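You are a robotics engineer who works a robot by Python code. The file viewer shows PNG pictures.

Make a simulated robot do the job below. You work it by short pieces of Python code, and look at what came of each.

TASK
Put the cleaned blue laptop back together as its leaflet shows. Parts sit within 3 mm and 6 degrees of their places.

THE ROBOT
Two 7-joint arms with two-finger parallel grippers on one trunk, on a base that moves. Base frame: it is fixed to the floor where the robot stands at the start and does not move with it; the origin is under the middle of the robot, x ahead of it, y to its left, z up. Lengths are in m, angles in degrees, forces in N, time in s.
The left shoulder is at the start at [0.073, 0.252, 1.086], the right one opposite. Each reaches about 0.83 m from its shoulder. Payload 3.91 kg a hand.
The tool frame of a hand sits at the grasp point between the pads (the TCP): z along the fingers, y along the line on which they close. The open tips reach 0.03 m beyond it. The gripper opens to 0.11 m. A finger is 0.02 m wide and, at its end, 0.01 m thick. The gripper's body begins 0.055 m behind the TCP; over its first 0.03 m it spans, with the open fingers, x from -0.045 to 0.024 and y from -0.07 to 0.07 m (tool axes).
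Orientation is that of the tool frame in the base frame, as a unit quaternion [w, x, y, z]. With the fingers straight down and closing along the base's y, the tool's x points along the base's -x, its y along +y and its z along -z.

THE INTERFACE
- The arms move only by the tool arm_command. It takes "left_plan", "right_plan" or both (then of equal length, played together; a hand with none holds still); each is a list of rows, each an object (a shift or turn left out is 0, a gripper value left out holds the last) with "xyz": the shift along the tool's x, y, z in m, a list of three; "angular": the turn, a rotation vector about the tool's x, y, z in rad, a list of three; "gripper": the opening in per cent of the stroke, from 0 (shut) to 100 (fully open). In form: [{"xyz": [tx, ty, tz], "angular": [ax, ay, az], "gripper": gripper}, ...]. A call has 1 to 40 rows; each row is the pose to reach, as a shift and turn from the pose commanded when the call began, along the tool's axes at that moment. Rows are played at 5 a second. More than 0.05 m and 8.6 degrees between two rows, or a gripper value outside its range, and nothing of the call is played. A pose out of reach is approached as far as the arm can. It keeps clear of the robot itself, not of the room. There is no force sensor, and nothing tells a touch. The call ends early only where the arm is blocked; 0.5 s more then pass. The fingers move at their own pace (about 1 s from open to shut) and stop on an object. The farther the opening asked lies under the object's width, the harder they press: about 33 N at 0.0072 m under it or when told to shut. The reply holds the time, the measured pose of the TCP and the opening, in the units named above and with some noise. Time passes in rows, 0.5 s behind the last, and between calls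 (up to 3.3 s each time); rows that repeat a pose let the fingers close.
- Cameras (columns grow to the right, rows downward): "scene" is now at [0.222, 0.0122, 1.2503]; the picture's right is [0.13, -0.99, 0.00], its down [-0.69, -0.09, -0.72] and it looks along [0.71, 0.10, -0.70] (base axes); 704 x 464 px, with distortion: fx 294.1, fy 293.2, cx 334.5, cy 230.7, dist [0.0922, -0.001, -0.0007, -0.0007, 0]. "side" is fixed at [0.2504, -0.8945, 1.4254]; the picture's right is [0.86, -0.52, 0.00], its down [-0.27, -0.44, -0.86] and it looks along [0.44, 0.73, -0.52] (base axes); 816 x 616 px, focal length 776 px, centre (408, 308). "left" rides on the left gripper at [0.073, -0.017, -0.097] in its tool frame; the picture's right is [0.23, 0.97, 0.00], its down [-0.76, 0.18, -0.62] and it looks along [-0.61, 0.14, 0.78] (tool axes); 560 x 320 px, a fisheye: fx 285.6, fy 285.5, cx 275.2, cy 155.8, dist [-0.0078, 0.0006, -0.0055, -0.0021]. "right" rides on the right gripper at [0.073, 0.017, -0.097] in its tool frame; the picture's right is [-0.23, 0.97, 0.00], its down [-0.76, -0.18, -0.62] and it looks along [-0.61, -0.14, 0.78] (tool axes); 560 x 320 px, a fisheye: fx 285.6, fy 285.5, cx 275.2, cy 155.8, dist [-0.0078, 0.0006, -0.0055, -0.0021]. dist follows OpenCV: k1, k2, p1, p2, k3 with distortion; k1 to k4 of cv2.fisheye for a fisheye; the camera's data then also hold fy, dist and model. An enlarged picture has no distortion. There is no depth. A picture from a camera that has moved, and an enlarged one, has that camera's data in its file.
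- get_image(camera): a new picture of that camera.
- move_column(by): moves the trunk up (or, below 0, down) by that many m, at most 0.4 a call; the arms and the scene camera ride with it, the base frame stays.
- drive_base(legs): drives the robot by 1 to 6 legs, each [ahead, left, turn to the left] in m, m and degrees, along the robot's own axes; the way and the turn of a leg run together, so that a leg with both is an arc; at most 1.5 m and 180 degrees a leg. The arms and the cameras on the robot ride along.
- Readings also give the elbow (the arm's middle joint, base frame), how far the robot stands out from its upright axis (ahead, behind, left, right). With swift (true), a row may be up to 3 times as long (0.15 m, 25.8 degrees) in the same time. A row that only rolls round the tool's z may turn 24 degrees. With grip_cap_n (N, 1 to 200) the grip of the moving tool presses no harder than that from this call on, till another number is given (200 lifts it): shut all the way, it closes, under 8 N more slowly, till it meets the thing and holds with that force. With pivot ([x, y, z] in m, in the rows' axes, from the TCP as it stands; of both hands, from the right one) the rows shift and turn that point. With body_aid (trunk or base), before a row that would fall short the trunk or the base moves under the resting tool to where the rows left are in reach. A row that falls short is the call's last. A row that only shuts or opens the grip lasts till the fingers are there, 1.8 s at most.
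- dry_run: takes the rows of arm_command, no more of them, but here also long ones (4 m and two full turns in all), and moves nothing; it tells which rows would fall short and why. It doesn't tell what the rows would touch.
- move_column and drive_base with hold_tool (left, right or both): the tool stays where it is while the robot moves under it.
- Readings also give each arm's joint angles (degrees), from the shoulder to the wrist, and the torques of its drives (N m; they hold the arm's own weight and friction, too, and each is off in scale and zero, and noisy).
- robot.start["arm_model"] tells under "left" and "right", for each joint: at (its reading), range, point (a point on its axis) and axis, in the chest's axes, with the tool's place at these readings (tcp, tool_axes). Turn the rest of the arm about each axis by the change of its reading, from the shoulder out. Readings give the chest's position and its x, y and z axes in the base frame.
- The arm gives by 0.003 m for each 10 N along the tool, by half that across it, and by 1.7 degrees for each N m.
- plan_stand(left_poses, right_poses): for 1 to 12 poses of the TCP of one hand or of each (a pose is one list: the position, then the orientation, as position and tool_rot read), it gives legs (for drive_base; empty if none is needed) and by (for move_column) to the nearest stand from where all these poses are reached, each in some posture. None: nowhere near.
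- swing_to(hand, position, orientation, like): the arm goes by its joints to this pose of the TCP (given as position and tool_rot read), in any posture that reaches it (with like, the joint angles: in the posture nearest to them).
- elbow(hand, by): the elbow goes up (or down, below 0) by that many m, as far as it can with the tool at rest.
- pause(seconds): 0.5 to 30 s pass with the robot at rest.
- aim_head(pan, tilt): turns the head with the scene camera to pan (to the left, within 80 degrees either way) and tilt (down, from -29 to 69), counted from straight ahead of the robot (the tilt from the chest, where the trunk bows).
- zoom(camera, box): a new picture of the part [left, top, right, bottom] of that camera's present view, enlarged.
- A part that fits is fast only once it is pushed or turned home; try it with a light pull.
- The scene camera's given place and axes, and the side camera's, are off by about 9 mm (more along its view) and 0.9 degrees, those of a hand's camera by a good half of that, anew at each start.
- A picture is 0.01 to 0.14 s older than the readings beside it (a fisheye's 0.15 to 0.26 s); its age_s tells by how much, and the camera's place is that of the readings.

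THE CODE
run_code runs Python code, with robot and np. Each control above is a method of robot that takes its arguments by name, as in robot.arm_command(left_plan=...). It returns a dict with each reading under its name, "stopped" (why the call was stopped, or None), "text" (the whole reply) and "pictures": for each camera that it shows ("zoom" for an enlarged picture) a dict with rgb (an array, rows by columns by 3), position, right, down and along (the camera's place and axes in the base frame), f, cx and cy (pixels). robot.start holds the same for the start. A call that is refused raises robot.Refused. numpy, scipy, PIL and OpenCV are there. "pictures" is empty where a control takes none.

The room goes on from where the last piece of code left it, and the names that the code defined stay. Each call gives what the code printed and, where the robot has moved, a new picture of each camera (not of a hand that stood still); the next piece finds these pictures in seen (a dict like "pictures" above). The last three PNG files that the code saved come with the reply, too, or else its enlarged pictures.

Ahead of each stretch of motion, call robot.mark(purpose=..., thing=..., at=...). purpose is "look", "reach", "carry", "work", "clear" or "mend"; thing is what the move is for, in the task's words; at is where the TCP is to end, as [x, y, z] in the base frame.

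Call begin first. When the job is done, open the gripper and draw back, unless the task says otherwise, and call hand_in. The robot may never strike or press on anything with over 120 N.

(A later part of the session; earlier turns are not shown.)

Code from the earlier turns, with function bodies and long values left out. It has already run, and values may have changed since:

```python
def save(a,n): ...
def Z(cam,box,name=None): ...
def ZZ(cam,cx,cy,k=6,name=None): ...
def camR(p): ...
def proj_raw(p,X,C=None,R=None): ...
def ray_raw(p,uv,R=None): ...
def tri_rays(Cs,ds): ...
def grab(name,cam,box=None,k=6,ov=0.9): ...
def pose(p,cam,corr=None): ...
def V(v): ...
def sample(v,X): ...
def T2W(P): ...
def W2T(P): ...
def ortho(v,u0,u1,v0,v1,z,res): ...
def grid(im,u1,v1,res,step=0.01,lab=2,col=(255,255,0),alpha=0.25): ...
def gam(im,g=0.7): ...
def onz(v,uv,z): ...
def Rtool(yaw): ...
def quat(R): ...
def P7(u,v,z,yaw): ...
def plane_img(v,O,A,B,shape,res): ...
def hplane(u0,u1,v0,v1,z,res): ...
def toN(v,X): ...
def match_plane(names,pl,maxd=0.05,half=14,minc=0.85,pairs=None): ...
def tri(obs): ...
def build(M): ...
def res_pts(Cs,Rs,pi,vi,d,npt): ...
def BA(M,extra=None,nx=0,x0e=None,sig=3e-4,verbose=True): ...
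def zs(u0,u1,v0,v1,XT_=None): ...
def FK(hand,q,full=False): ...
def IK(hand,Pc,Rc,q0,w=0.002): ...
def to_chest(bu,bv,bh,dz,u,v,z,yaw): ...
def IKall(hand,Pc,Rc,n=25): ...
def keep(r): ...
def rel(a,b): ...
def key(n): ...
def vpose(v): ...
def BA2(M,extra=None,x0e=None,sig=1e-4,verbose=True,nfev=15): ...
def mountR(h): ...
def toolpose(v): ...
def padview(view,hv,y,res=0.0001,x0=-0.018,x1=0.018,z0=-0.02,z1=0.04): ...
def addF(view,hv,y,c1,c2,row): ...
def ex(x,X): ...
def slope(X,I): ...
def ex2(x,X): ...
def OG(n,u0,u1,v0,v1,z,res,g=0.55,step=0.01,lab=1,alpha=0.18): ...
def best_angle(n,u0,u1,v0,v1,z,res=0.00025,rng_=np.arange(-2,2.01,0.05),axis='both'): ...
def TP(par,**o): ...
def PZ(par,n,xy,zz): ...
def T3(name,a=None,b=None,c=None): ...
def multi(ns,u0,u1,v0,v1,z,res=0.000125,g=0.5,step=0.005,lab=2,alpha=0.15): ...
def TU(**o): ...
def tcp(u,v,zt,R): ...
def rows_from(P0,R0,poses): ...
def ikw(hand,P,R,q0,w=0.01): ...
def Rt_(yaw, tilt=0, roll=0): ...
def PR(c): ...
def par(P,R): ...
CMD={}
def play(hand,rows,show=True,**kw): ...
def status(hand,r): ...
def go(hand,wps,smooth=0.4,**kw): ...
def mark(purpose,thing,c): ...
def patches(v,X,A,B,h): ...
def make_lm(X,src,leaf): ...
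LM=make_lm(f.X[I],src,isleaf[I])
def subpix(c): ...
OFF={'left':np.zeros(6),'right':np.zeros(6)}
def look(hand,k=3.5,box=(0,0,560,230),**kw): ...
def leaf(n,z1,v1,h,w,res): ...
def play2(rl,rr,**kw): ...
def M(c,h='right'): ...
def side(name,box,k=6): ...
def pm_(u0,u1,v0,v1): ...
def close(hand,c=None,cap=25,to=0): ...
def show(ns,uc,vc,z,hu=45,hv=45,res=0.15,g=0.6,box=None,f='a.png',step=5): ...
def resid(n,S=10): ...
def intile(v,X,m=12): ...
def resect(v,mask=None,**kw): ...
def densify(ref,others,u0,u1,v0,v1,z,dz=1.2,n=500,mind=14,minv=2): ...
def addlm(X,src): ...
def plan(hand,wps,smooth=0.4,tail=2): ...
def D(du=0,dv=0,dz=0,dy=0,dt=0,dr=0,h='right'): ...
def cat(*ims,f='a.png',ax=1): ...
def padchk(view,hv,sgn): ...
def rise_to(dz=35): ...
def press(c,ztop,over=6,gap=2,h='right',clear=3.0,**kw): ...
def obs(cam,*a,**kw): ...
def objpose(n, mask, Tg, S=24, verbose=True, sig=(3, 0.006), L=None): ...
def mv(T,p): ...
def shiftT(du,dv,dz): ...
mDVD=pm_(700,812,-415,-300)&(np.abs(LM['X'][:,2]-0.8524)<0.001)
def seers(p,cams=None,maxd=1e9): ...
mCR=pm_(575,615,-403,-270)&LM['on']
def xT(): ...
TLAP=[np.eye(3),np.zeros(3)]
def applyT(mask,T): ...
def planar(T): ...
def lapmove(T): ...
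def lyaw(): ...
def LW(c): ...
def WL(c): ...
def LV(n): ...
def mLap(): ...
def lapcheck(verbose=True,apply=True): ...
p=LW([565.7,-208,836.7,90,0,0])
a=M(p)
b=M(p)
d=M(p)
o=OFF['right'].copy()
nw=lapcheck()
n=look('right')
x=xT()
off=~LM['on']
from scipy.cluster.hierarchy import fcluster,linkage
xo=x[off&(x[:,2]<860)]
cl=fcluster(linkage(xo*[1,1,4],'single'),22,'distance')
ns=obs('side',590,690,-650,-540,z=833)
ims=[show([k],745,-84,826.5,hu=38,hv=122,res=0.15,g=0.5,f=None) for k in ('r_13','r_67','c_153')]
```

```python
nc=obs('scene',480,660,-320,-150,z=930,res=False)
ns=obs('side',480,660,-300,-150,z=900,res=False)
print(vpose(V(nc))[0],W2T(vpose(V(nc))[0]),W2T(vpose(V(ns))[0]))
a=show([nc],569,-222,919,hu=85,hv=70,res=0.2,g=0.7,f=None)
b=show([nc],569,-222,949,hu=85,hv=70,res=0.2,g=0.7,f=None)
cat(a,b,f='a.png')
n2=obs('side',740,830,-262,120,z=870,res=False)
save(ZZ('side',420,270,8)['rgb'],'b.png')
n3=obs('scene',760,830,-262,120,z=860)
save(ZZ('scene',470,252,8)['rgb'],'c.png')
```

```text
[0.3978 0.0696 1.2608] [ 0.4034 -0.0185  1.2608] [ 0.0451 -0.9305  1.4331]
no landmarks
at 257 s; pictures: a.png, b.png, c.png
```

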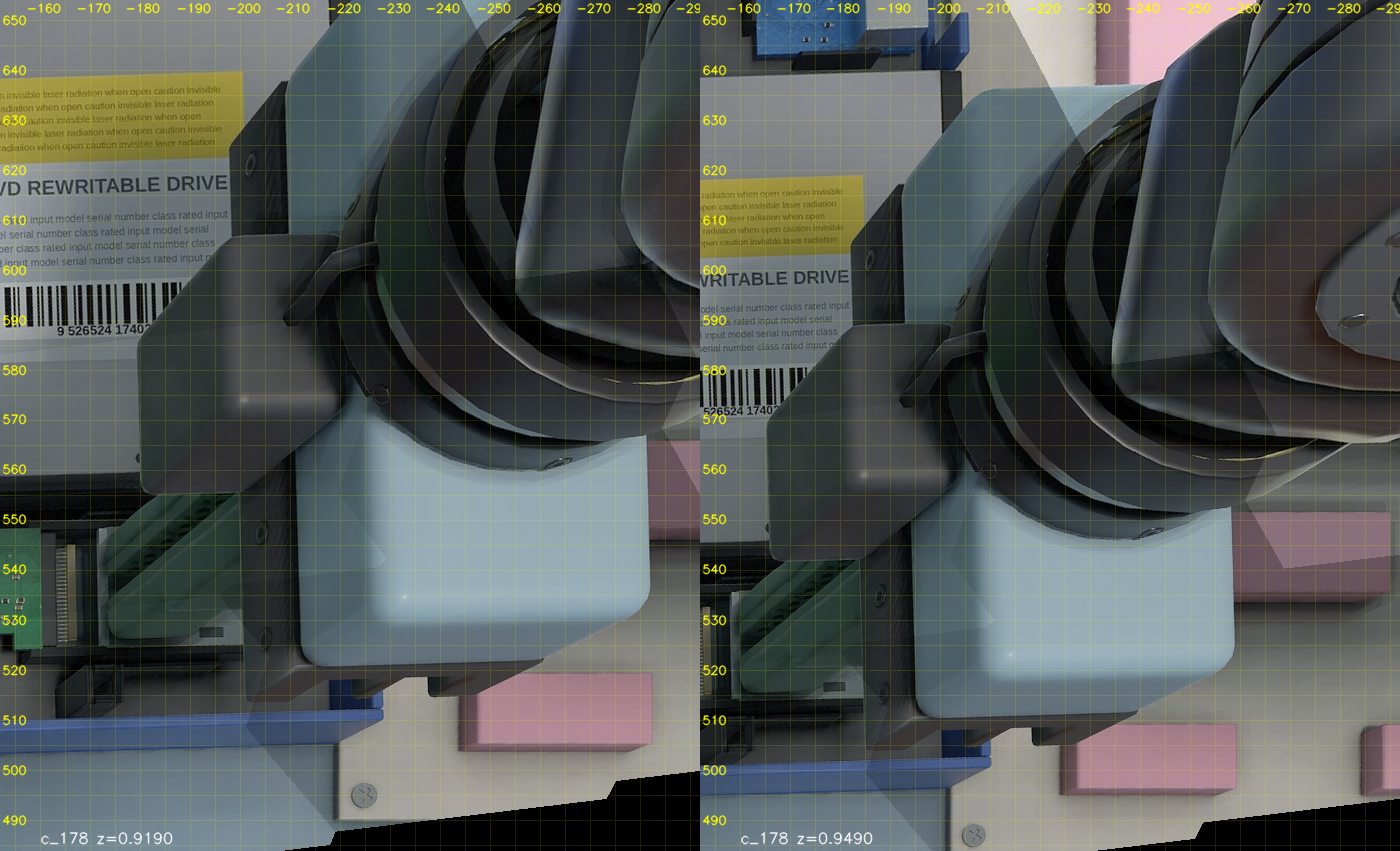

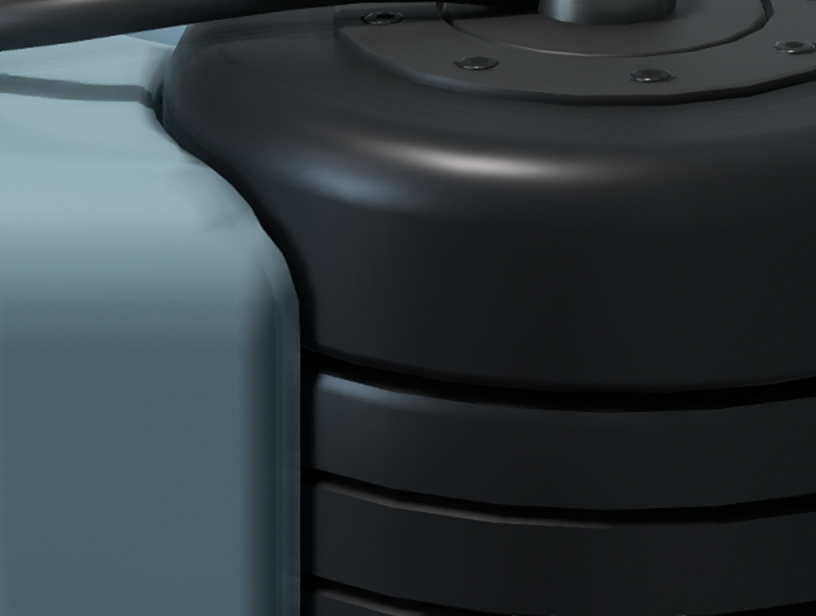

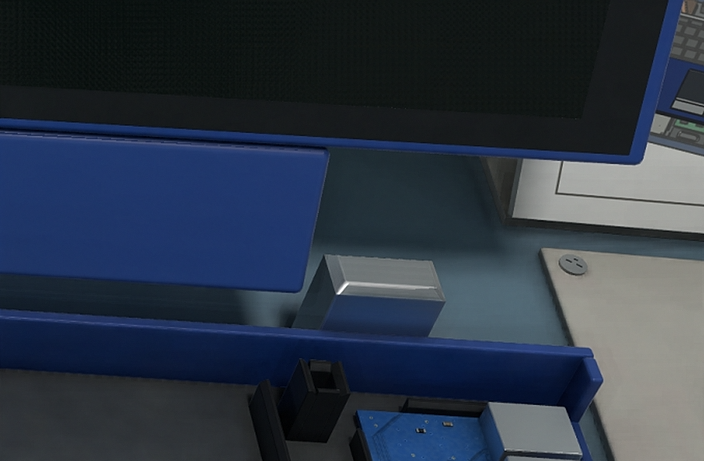

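```python
print(seers([778,-212,857])[:14]);print(seers([778,68,857])[:14]);print(seers([785,-185,855])[:8])
ks=['r_146','r_121','r_109','c_153']
ims=[show([k],783,-205,857,hu=30,hv=38,res=0.1,g=0.6,f=None) for k in ks]
cat(cat(ims[0],ims[1],f=None),cat(ims[2],ims[3],f=None),ax=0,f='a.png')
```

```text
[('r_149', 144, [-110, -13, 93]), ('r_150', 144, [-111, -13, 92]), ('r_146', 150, [-111, -12, 100]), ('r_147', 150, [-111, -12, 100]), ('r_67', 167, [-109, 64, 111]), ('r_121', 172, [-140, -11, 101]), ('r_118', 182, [-141, -10, 115]), ('r_109', 204, [-43, -157, 123]), ('r_163', 251, [-232, -10, 98]), ('r_158', 252, [-233, -10, 99]), ('r_160', 254, [-235, -9, 98]), ('r_163L', 255, [-236, -9, 98]), ('r_156', 256, [-232, -12, 109]), ('r_176', 261, [-228, -81, 100])]
[('r_8', 146, [-89, -63, 98]), ('r_25', 149, [-89, -64, 102]), ('r_4', 154, [-89, -62, 110]), ('r_55', 185, [-140, -64, 105]), ('r_31', 186, [-140, -39, 118]), ('r_54', 186, [-140, -64, 104]), ('r_51', 187, [-140, -64, 107]), ('r_48', 189, [-140, -64, 109]), ('r_45', 192, [-139, -64, 117]), ('r_135', 261, [-228, -40, 123]), ('r_141', 264, [-230, -83, 101]), ('r_105', 266, [-232, -66, 114]), ('r_108', 267, [-233, -65, 115]), ('r_87', 271, [-237, -77, 108])]
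[('r_150', 155, [-118, -40, 94]), ('r_149', 156, [-117, -40, 95]), ('r_72', 158, [-115, 37, 103]), ('r_146', 160, [-118, -39, 102]), ('r_147', 160, [-118, -39, 102]), ('r_67', 165, [-116, 37, 113]), ('r_121', 183, [-147, -38, 103]), ('r_118', 192, [-148, -37, 117])]
at 257 s; pictures: a.png
```

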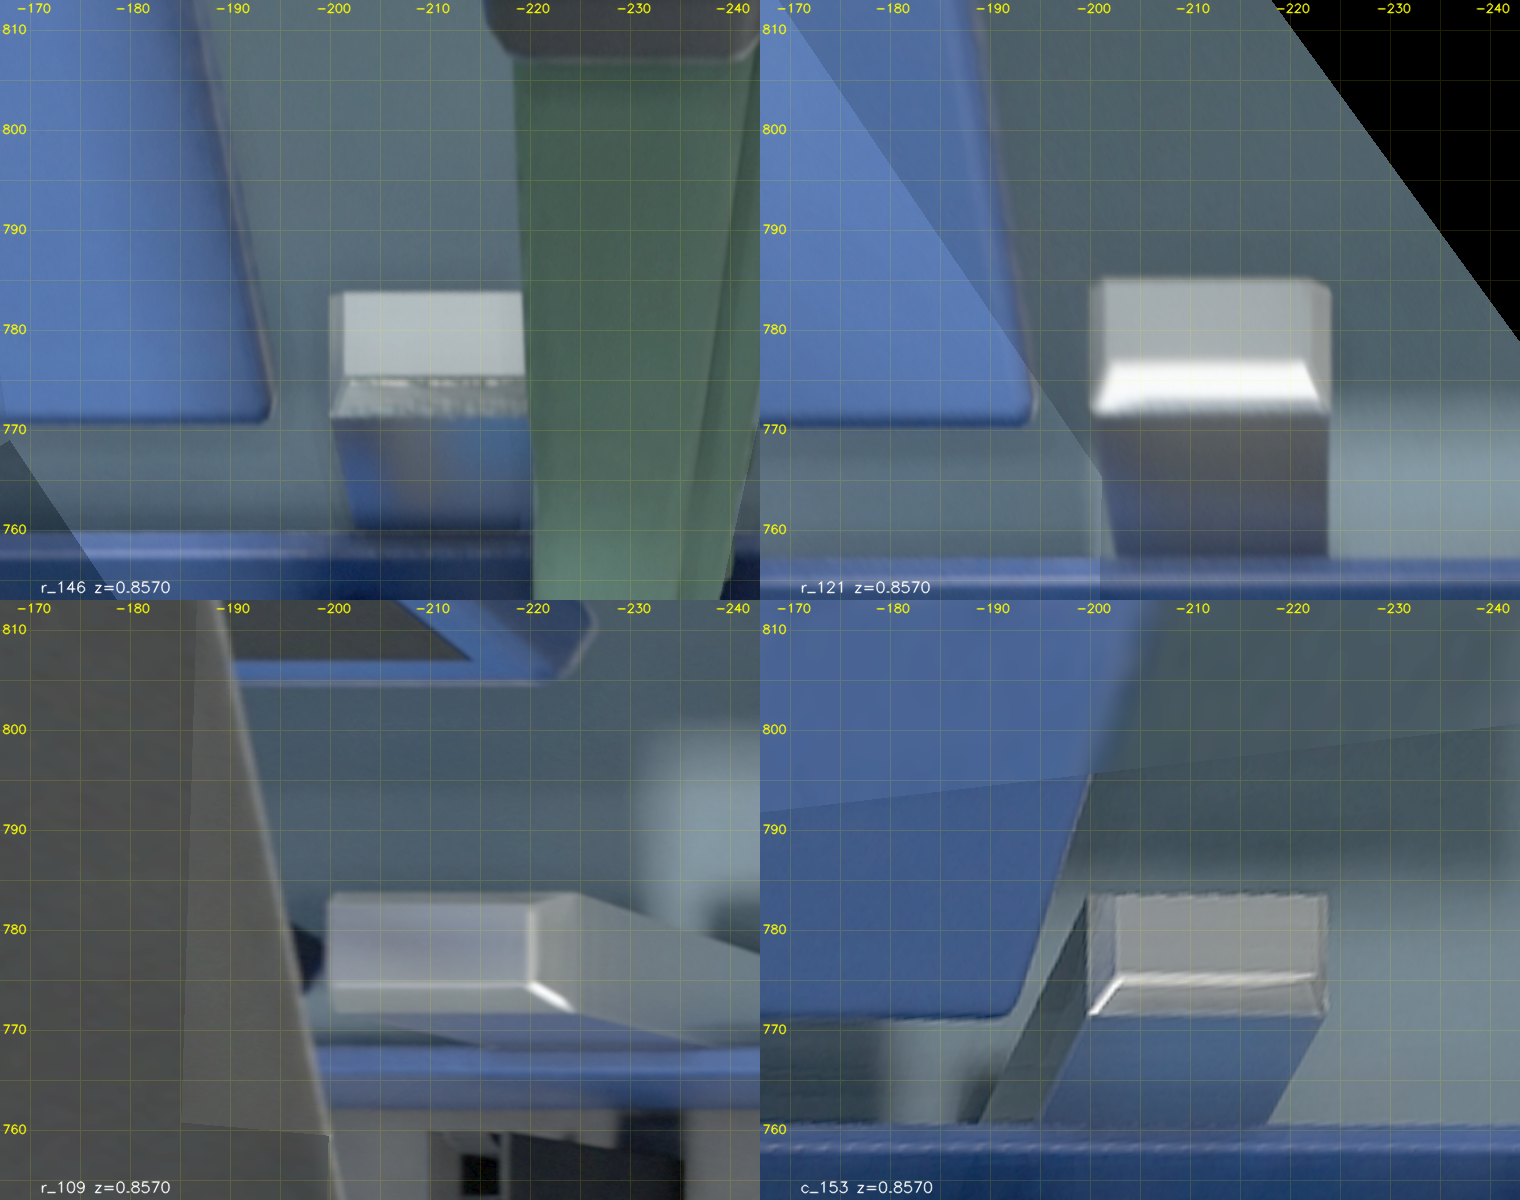

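```python
ims=[show([k],706,-85,836,hu=24,hv=90,res=0.12,g=0.55,f=None) for k in ('r_87','r_77','c_153')]
cat(*ims,ax=0,f='a.png')
print(seers([700,-85,836])[:14])
print(W2T(Rt_(90,0,20).apply([0,0,1])))
```

```text
[('r_16', 129, [-43, -2, 122]), ('r_21', 129, [-43, -2, 122]), ('r_23', 129, [-43, -2, 122]), ('r_13', 138, [-44, -2, 131]), ('r_72', 140, [-30, -63, 122]), ('r_67', 149, [-31, -63, 132]), ('r_77', 160, [-73, -62, 129]), ('r_54', 165, [-62, 89, 125]), ('r_55', 165, [-62, 89, 126]), ('r_51', 167, [-62, 89, 128]), ('r_48', 169, [-62, 89, 130]), ('r_39', 174, [-96, 70, 127]), ('r_45', 175, [-61, 89, 138]), ('r_35', 178, [-62, 112, 123])]
[ 0.342  -0.     -0.9397]
at 257 s; pictures: a.png
```

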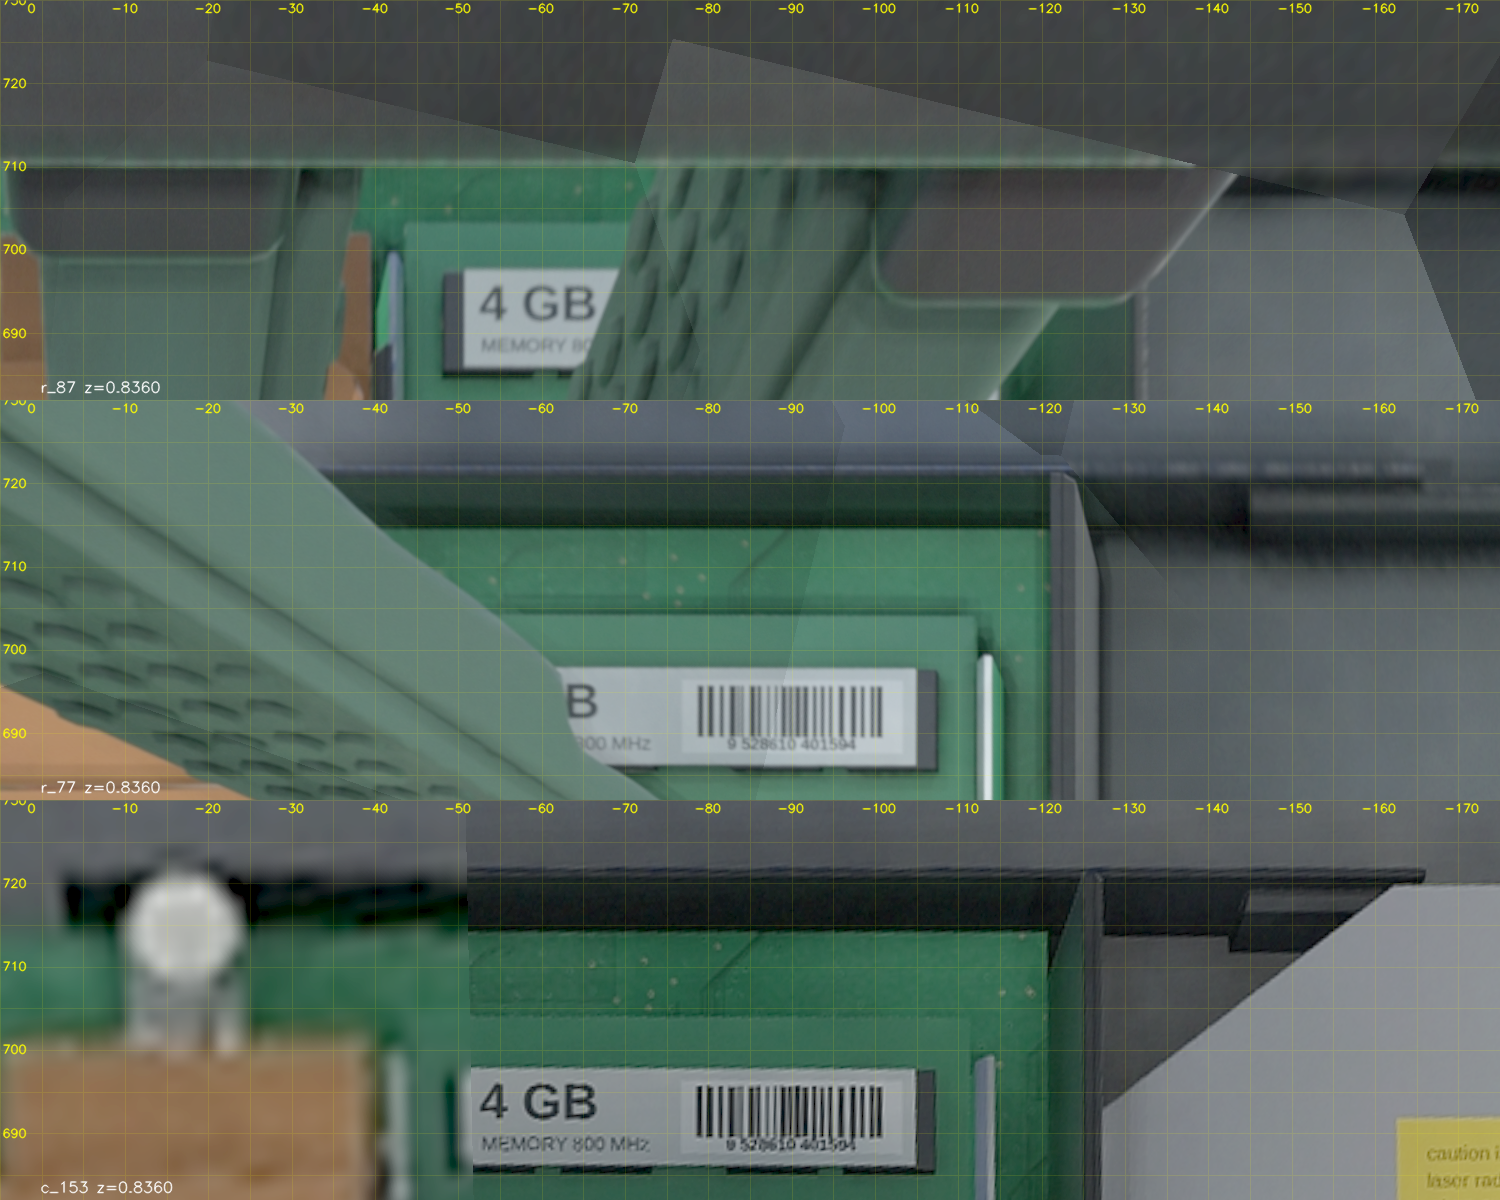

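```python
OFF['right']=np.array([-0.5,0.0,1.7,0.1,-0.1,0.0])
def dry(hand,poses):
    P0,R0=PR(CMD[hand]);r=robot.dry_run(**{hand+'_plan':rows_from(P0,R0,[PR(p)+(None,) for p in poses])});print(r['text'][:600])
bs=LW([740.5,-83.75,850.1,90,0,22])
dry('right',[D(dz=40),[651.5,-392.7,860,90,0,0],[651.5,-392.7,838,90,0,0],[651.5,-392.7,890,90,0,0],[690,-200,900,90,0,15],bs+[-15,0,37,0,0,0],bs])
```

```text
every row is in reach
at 257 s; pictures: scene, side
```

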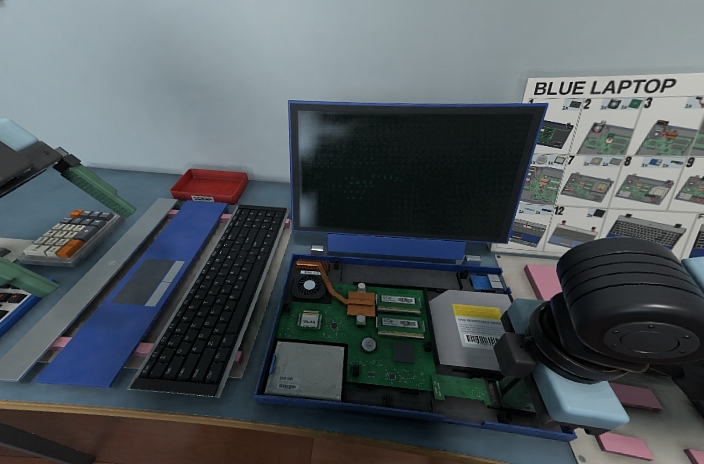

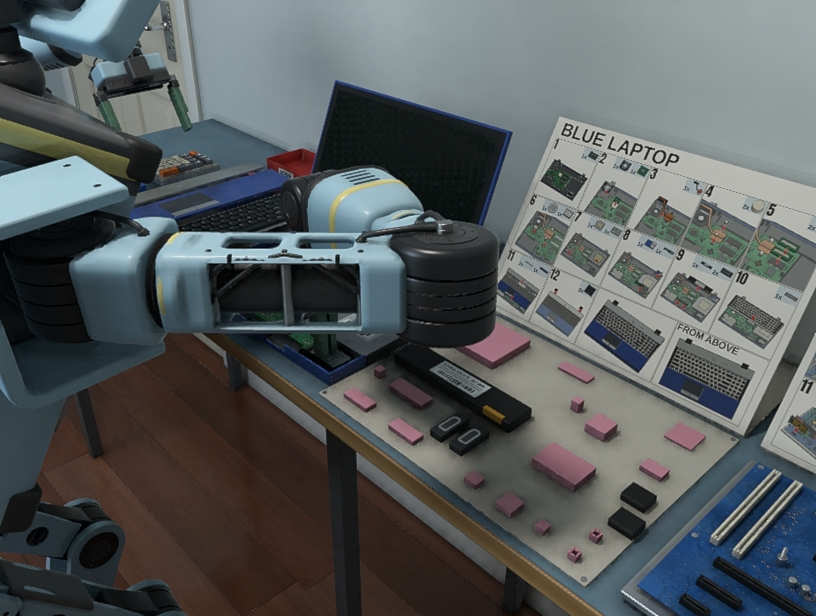

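```python
bg=[651.5,-392.7,838.3,90,0,0];mark('reach','battery',bg)
r=go('right',[(D(dz=32),None,60),(D(8,-25,46),None,120),(M([650,-388,875,90,0,0]),58,190),(M([651.5,-392.7,852,90,0,0]),58,70)])
n=look('right')
nw=lapcheck()
Th=objpose(LV(nw),mCR,shiftT(-30,159.4,-4.5),sig=(3,0.01));print(mv(Th,[[596.85,-312.5,839.6],[595.8,-369,839.6],[594,-273,839.6]]) if Th else None)
a=show([n],650,-393,842.7,hu=36,hv=115,res=0.15,g=0.5,f=None,box=(651.5,-392.7,43,202.5))
b=show([LV(nw)],568,-180,835.3,hu=32,hv=78,res=0.12,g=0.5,f=None,box=[(565.7,-209.7,33.2,64.2),(566.85,-145.3,24.3,40)])
cat(a,b,ax=0)
```

```text
t 260.0 right cmd [ 652.  -392.7  850.3   89.9    0.1    0. ] read-cmd [ 0.   0.2 -0.8  0.3 -0.1 -0. ] gap 57.2 q [125.  68. -99. 110.  90. -85. -48.] tq [15.8  0.6  8.5  0.2  0.2  0.1 -0.3]
resect right n 99 inl 99 med mm 0.04 shift [ 0.8  0.  -0. ] rot [ 0.03 -0.02 -0.  ]
r_182 vis [ 651.56 -392.53  851.44   90.08    0.05   -0.06] vis-cmd [-0.44  0.17  1.14  0.18 -0.05 -0.06]
laptop moved [[0.0, -0.1], [-0.0, 0.0]]
part in c_183L n 22 inl 21 med 0.03 rot(u,v,z) [-0.23  0.47 -0.67]
[[ 567.4 -153.7  835. ]
 [ 565.7 -210.2  835.3]
 [ 565.  -114.2  834.9]]
at 260 s; pictures: scene, right, side, a.png
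```

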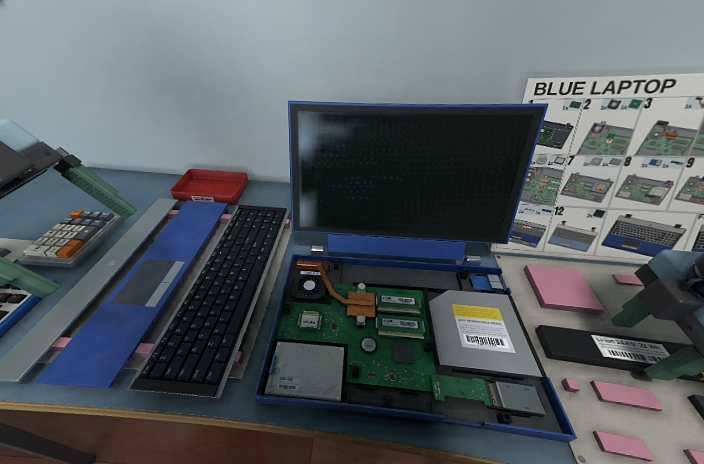

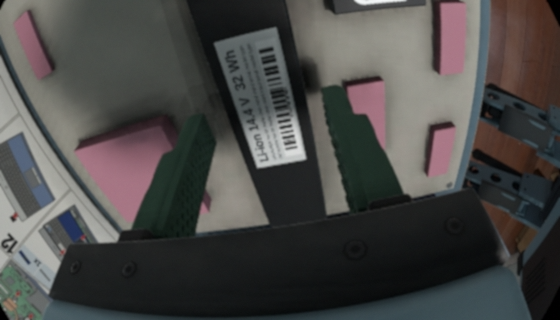

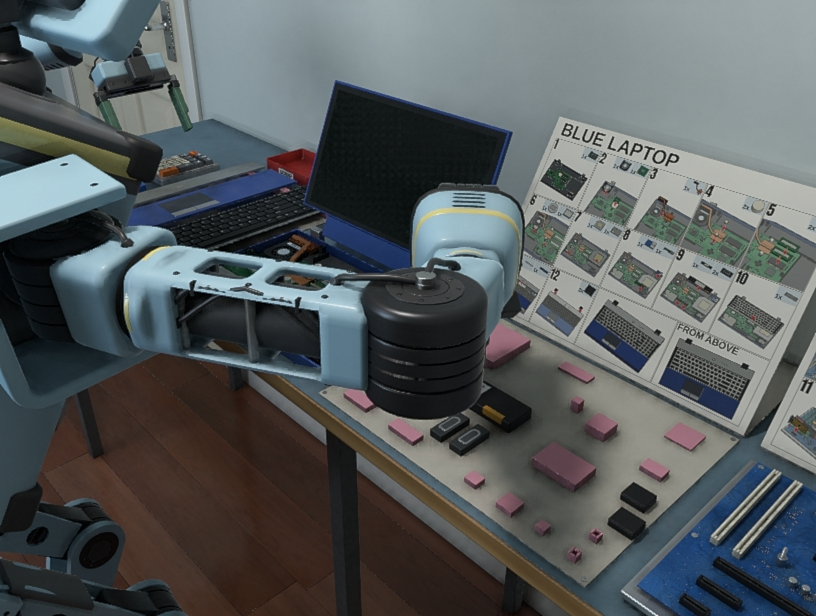

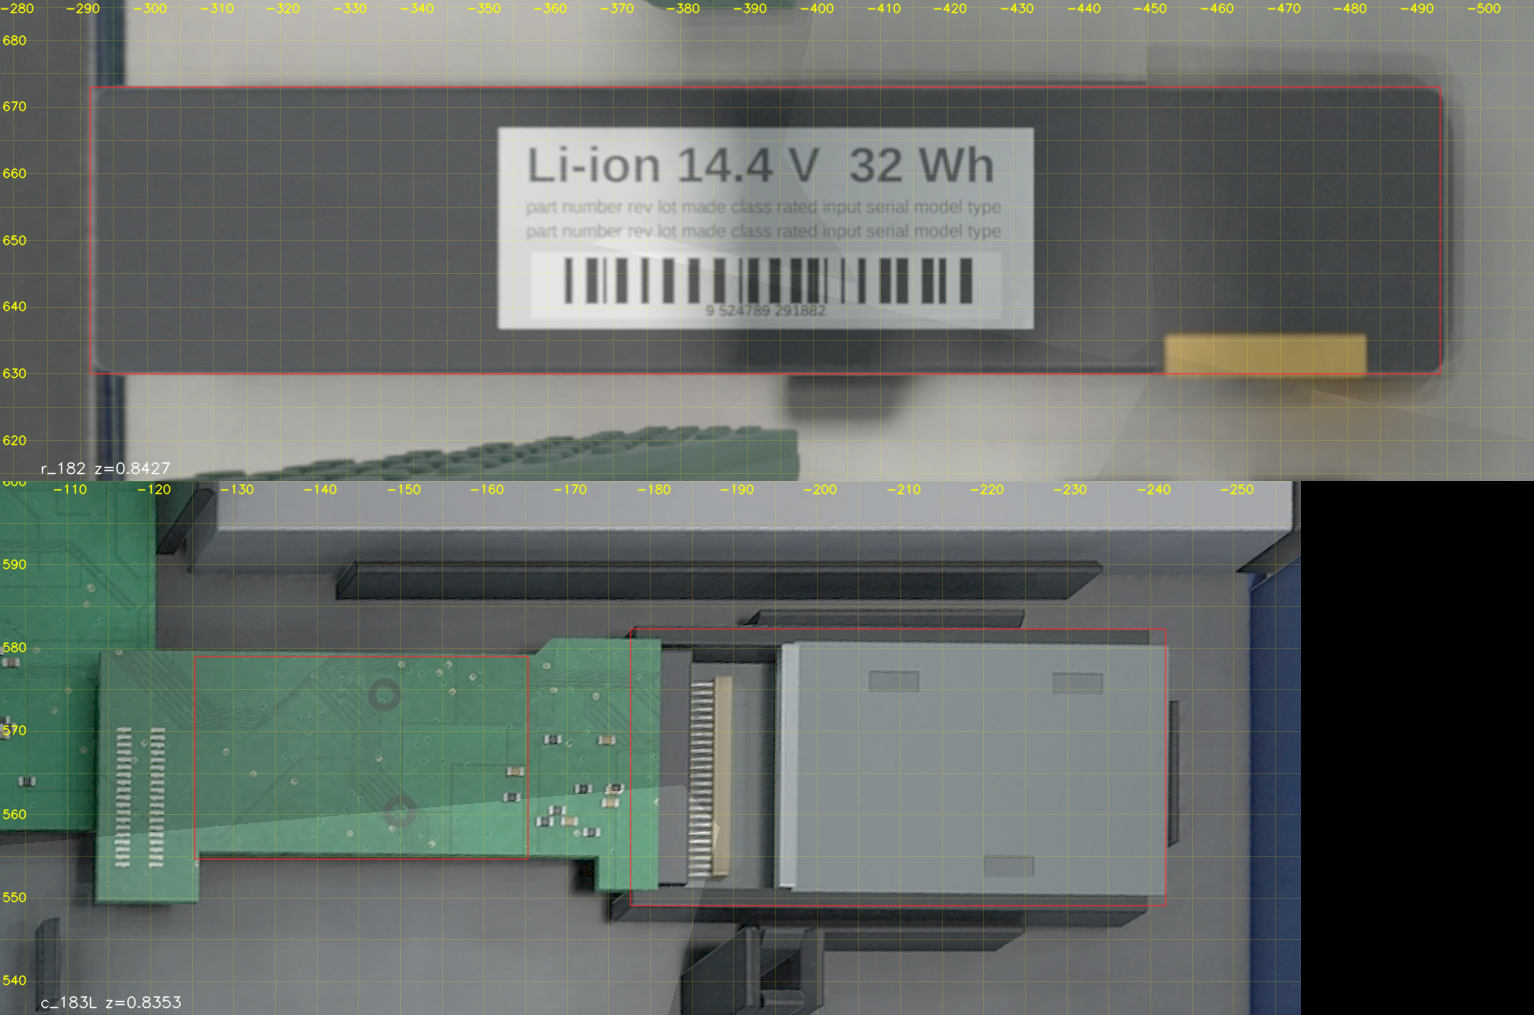

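```python
def comp(A,B): return A[0]@B[0],A[0]@B[1]+A[1]
def findT(n,mask,guesses,**kw):
    import io,contextlib
    best=None
    for g in guesses:
        f=io.StringIO()
        with contextlib.redirect_stdout(f): T=objpose(n,mask,g,**kw)
        s=f.getvalue()
        if T is None or 'inl' not in s: continue
        k=int(s.split('inl')[1].split()[0])
        if best is None or k>best[0]: best=(k,T,s)
    print(best[2] if best else 'none');return best[1] if best else None
Td=findT(LV(nw),mDVD,[shiftT(du,dv,-13.1) for du in(-108,-103,-98) for dv in (160,165,170)],sig=(1,0.01))
print(mv(Td,[[755,-362,852.4]]))
Tc=objpose(LV(nw),mCR,shiftT(-30,159.4,-4.5),sig=(0.5,0.01))
applyT(mDVD,comp(TLAP,Td));LM['on']|=mDVD
mBAT=pm_(628,675,-496,-290)&LM['on'];print(mBAT.sum())
go('right',[(M([651.5,-392.7,838.2,90,0,0]),51,30)],tail=1)
print('gap',close('right',cap=200))
LM['on']&=~mBAT
ng=look('right');Tg=objpose(ng,mBAT,shiftT(0,0,0));print(mv(Tg,[[651.5,-392.7,842.7]]))
show([ng],650,-393,842.7,hu=36,hv=115,res=0.15,g=0.5,box=(651.5,-392.7,43,202.5))
```

```text
part in c_183L n 94 inl 91 med 0.03 rot(u,v,z) [-0.04  0.01 -0.01]

[[ 655.7 -198.   839.2]]
part in c_183L n 23 inl 22 med 0.03 rot(u,v,z) [ 0.01  0.17 -0.58]
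88
t 261.7 right cmd [ 651.9 -392.9  837.1   89.8    0.     0.1] read-cmd [-1.5  0.3 -1.  -0.2 -0.  -0.2] gap 51.7 q [ 123.   68. -100.  110.   89.  -83.  -48.] tq [15.3  0.9  8.5 -0.2  0.3  0.1 -0.4]
t 262.7 right cmd [ 651.9 -392.9  837.1   89.8    0.     0.1] read-cmd [-0.   0.9 -0.9 -0.2  0.   0. ] gap 43.4 q [123.  68. -99. 111.  88. -83. -48.] tq [15.1  0.8  8.5 -0.2  0.2  0.1 -0.4]
gap 43.4
resect right n 13 inl 13 med mm 0.06 shift [0.8 0.4 1. ] rot [ 0.08 -0.04 -0.04]
r_184 vis [ 650.16 -392.62  839.22   89.76   -0.04    0.03] vis-cmd [-1.79  0.25  2.16 -0.06 -0.09 -0.03]
part in r_184 n 83 inl 83 med 0.04 rot(u,v,z) [-0.02  0.31 -0.11]
[[ 650.  -392.8  843.1]]
at 263 s; pictures: scene, right, side, a.png
```

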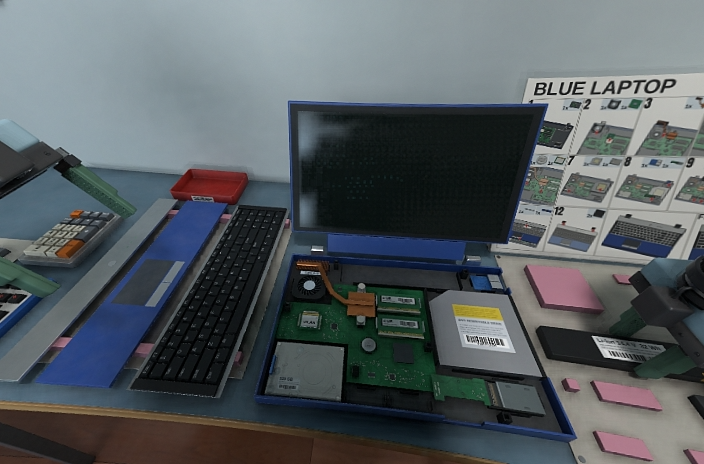

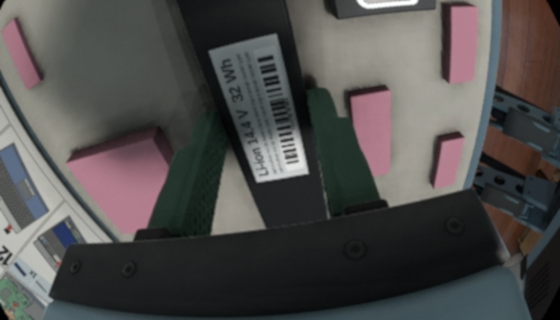

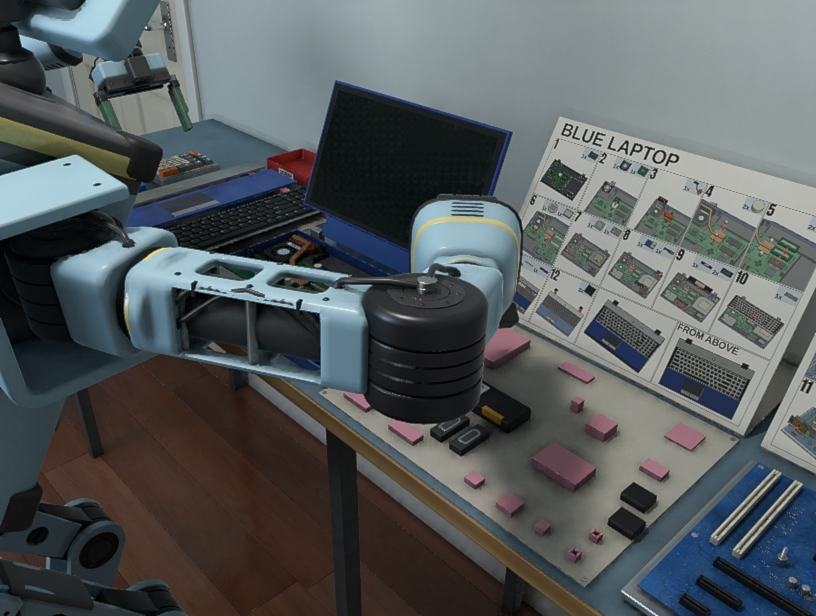

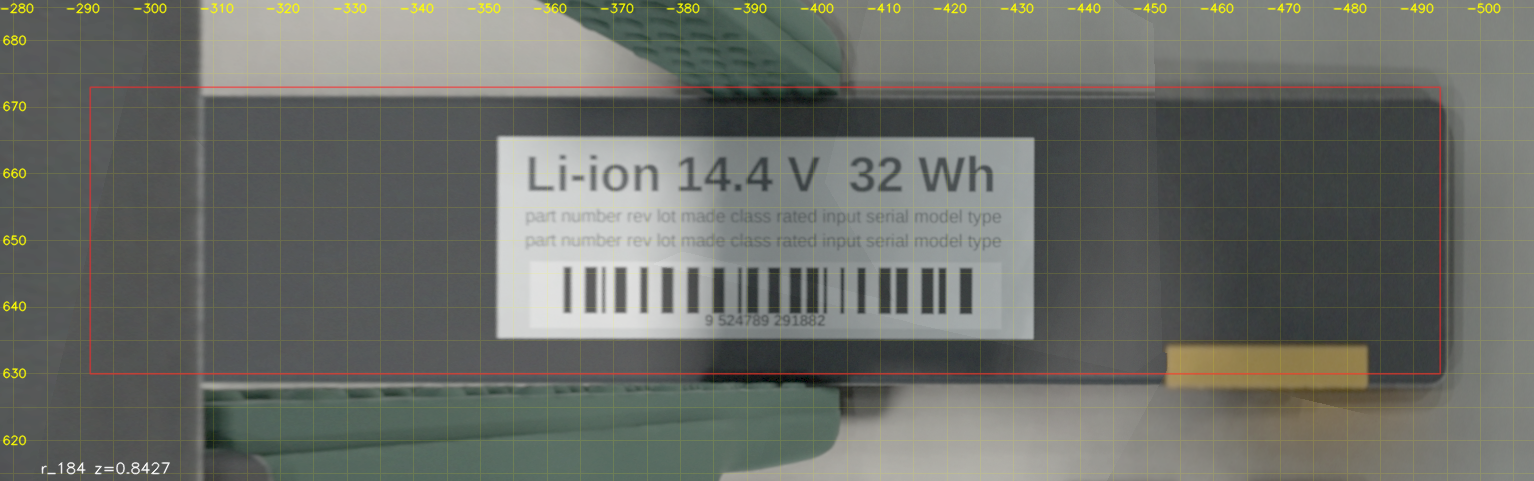

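```python
bsL=np.array([740.5,-83.6,850.7,90,0,22]);e2=np.array([-0.375,0,0.927,0,0,0]);mark('carry','battery',LW(bsL))
OFF['right']=np.array([-0.8,0.5,1.0,0.05,0,0.0])
r=go('right',[(D(dz=30),None,60),(M([662,-360,893,90,0,4]),None,150),(M(LW(bsL+e2*48+[0,-12,0,0,0,0])),None,170),(M(LW(bsL+e2*34)),None,80),(M(LW(bsL+e2*15)),None,40)])
nw=lapcheck();n=look('right');tl=WL(V(n)['tip']);print(tl.round(2),r['right_finger_gap'])
def heldT(vg,vn,T0=None):
    (Ca,Ra),(Cb,Rb)=vpose(V(vg)),vpose(V(vn));R=Rb@Ra.T;T=(R,Cb-R@Ca);return T if T0 is None else comp(T,T0)
BC=[[629.8,-291.5,825.3],[629.8,-494,825.3],[673.2,-291.5,825.3],[673.2,-494,825.3]]
for k in (n,nw):
    Th=objpose(LV(k),mBAT,heldT(ng,LV(n),Tg),sig=(2,0.005));print(mv(Th,BC) if Th else None)
save(ZZ('side',375,275,5)['rgb'],'b.png');save(ZZ('left',310,150,4)['rgb'],'a.png')
```

```text
t 266.8 right cmd [735.5 -92.8 863.6  91.7   0.   22. ] read-cmd [ 0.6 -0.8 -0.6 -0.   0.4 -0.1] gap 43.4 q [125.  25. -98. 105.  70. -78.  -9.] tq [22.7  1.4 10.2 -0.3 -0.4  0.2 -0.4]
laptop moved [[0.0, -0.1], [0.1, 0.0]]
resect right n 12 inl 11 med mm 0.03 shift [0.2 1.3 0.9] rot [ 0.03  0.   -0.02]
r_186 vis [736.19 -92.44 864.37  91.74   0.29  21.89] vis-cmd [ 0.65  0.37  0.76  0.04  0.29 -0.11]
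[736.32 -83.77 864.37  89.99   0.29  21.89] 0.0434
part in r_186L n 85 inl 85 med 0.04 rot(u,v,z) [  0.23 -21.59   0.04]
[[ 720.8   17.2  844.1]
 [ 721.1 -185.3  843.4]
 [ 761.1   17.2  860.1]
 [ 761.4 -185.3  859.4]]
part in c_185L n 27 inl 27 med 0.02 rot(u,v,z) [  0.22 -21.52   0.01]
[[ 721.2   17.3  843.7]
 [ 721.4 -185.2  843. ]
 [ 761.6   17.3  859.7]
 [ 761.8 -185.2  858.9]]
at 267 s; pictures: scene, right, side, b.png, a.png
```

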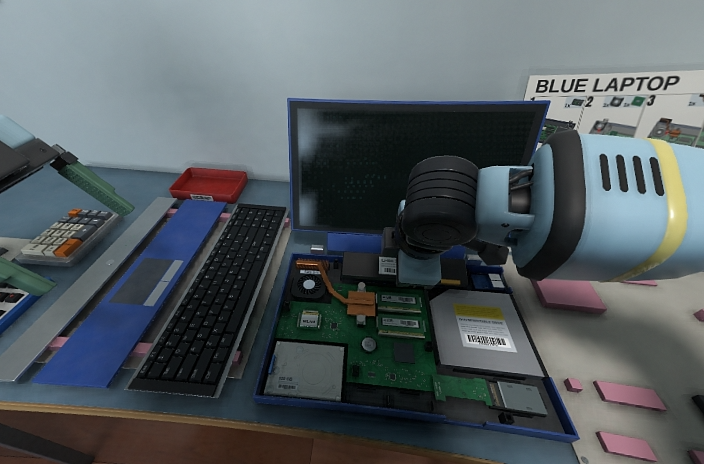

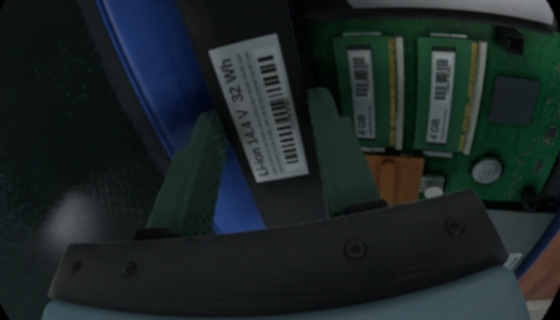

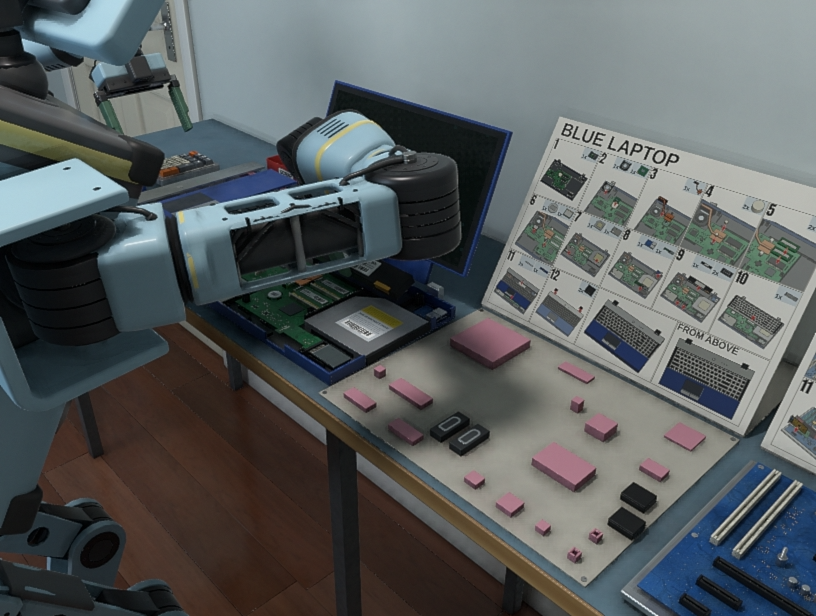

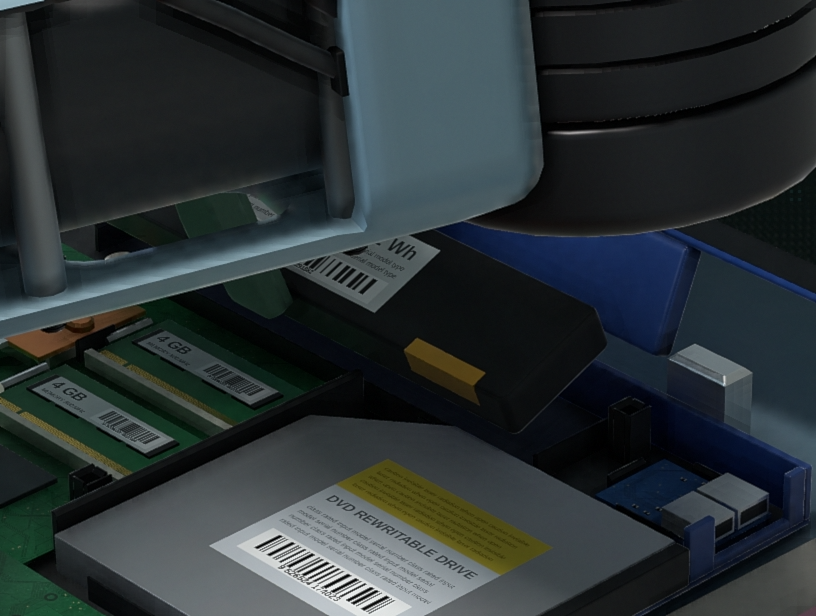

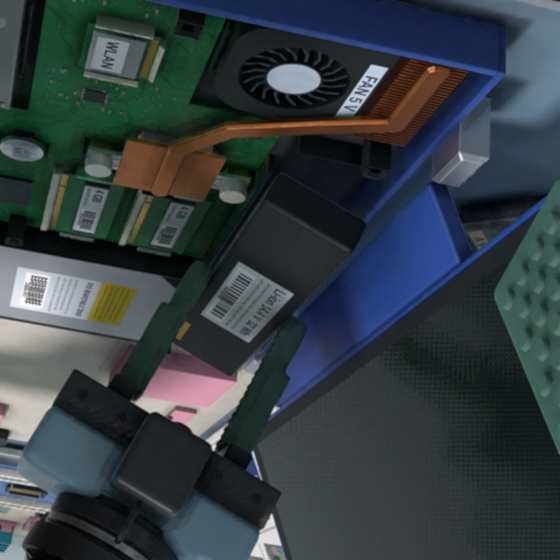

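```python
r=go('right',[(D(4.4,0.4,-13.6,0,-0.2),None,18)],tail=2)
nw=lapcheck();n=look('right');tl=WL(V(n)['tip']);print(tl.round(2),r['right_finger_gap'])
for k in (n,nw):
    Th=objpose(LV(k),mBAT,heldT(ng,LV(n),Tg),sig=(2,0.005));print(mv(Th,BC) if Th else None)
save(ZZ('side',385,290,7)['rgb'],'b.png');save(ZZ('left',300,140,5)['rgb'],'a.png')
```

```text
t 268.5 right cmd [739.9 -92.4 850.   91.7  -0.2  22. ] read-cmd [ 0.3  1.1 -0.3 -0.1  0.  -0.1] gap 43.4 q [124.  24. -99. 104.  69. -78.  -9.] tq [22.9  1.4  9.7 -0.7 -0.3  0.2 -0.4]
laptop moved [[0.0, -0.1], [0.1, 0.0]]
resect right n 9 inl 8 med mm 0.02 shift [ 1.4 -0.2  0.5] rot [ 0.   -0.01 -0.02]
r_188 vis [739.78 -92.07 850.86  91.73  -0.21  21.91] vis-cmd [-0.16  0.35  0.86  0.03 -0.01 -0.09]
[739.92 -83.51 850.86  89.98  -0.21  21.91] 0.0434
part in r_188L n 87 inl 87 med 0.03 rot(u,v,z) [ -0.24 -21.64   0.12]
[[ 724.5   17.3  829.8]
 [ 724.7 -185.2  830.7]
 [ 764.8   17.4  845.8]
 [ 765.  -185.   846.7]]
part in c_187L n 28 inl 27 med 0.03 rot(u,v,z) [ -0.33 -21.6    0.11]
[[ 725.4   17.   828.9]
 [ 725.6 -185.5  830.1]
 [ 765.7   17.2  844.9]
 [ 765.9 -185.3  846.1]]
at 269 s; pictures: scene, right, side, b.png, a.png
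```

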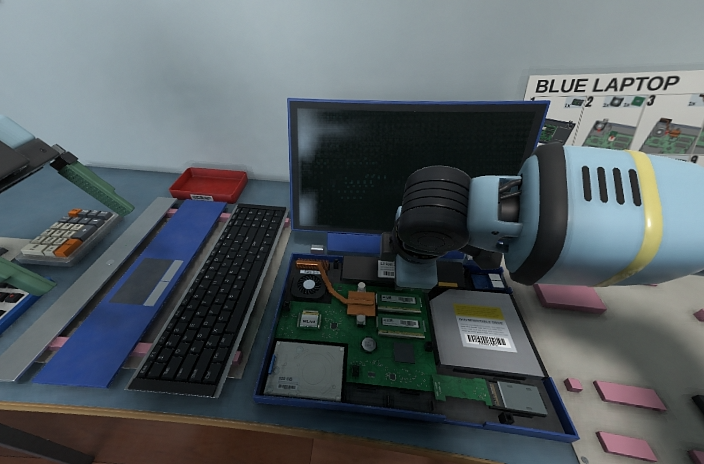

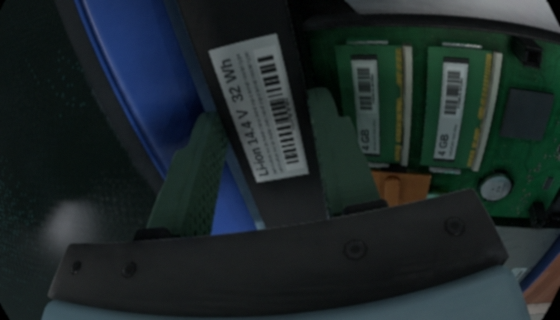

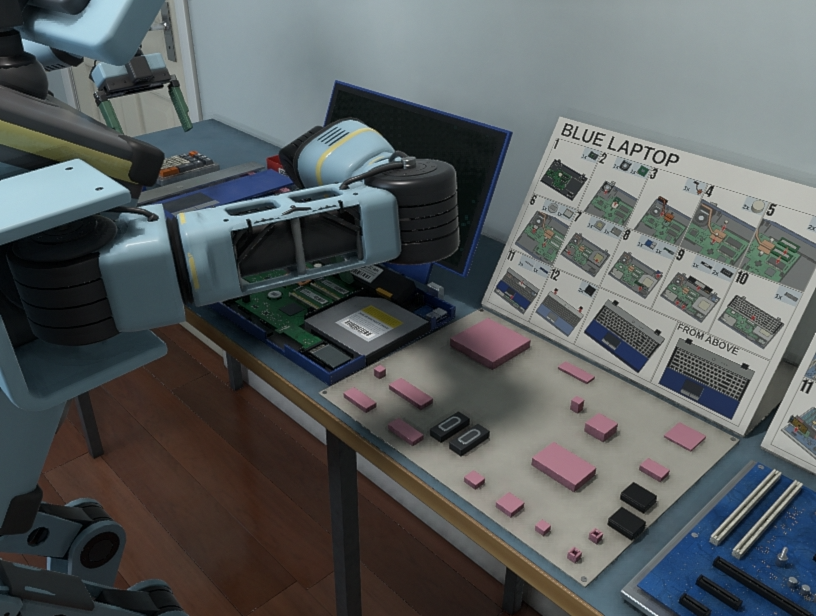

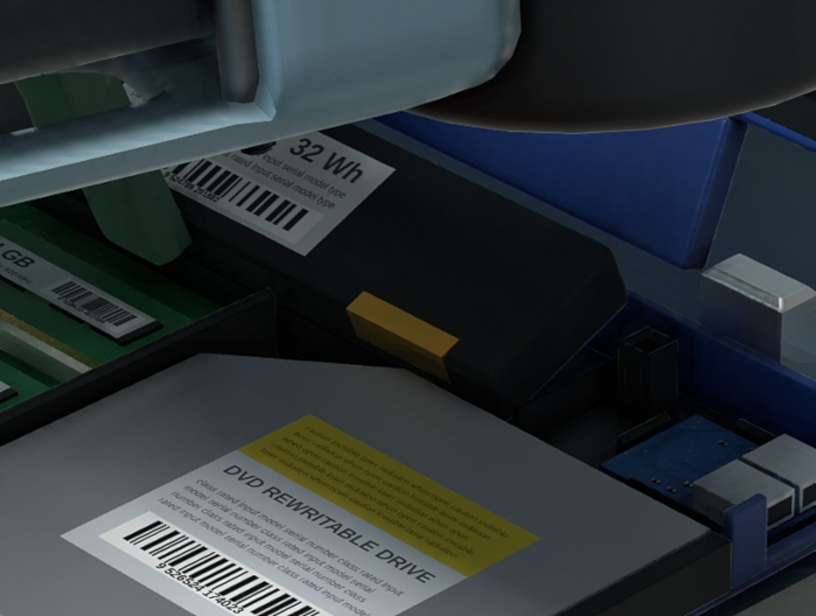

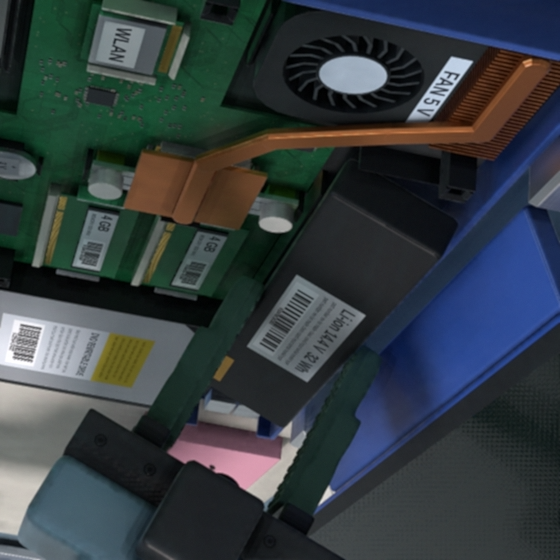

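```python
r=play('right',np.array([np.r_[CMD['right'],48.5]]),grip_cap_n=12)
nw=lapcheck();n=look('right');tl=WL(V(n)['tip']);print(tl.round(2),r['right_finger_gap'])
for k in (n,nw):
    Th=objpose(LV(k),mBAT,shiftT(94,309,1.5),sig=(3,0.005),S=30);print(mv(Th,BC) if Th else None)
save(ZZ('side',385,290,7)['rgb'],'b.png');save(ZZ('left',300,140,5)['rgb'],'a.png')
```

```text
t 269.3 right cmd [739.9 -92.4 850.   91.7  -0.2  22. ] read-cmd [-0.1  1.1 -0.   0.2 -0.  -0.1] gap 48.3 q [124.  24. -99. 104.  69. -78.  -9.] tq [21.8  1.8  8.9 -0.3 -0.1  0.1 -0.3]
laptop moved [[0.0, -0.1], [0.1, 0.0]]
resect right n 10 inl 9 med mm 0.03 shift [ 1.6 -0.4  0.5] rot [-0.   -0.02 -0.03]
r_190 vis [739.6  -92.24 851.16  91.73  -0.21  21.89] vis-cmd [-0.34  0.17  1.16  0.03 -0.01 -0.11]
[739.74 -83.68 851.16  89.98  -0.21  21.89] 0.0483
part in r_190L n 86 inl 86 med 0.04 rot(u,v,z) [-0.1   0.15  0.08]
[[ 723.5   17.4  826.1]
 [ 723.7 -185.1  826.5]
 [ 766.9   17.5  826. ]
 [ 767.1 -185.   826.4]]
part in c_189L n 31 inl 31 med 0.04 rot(u,v,z) [-0.1   0.    0.06]
[[ 724.4   17.3  825.4]
 [ 724.6 -185.2  825.8]
 [ 767.8   17.3  825.4]
 [ 768.  -185.2  825.8]]
at 269 s; pictures: scene, right, side, b.png, a.png
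```

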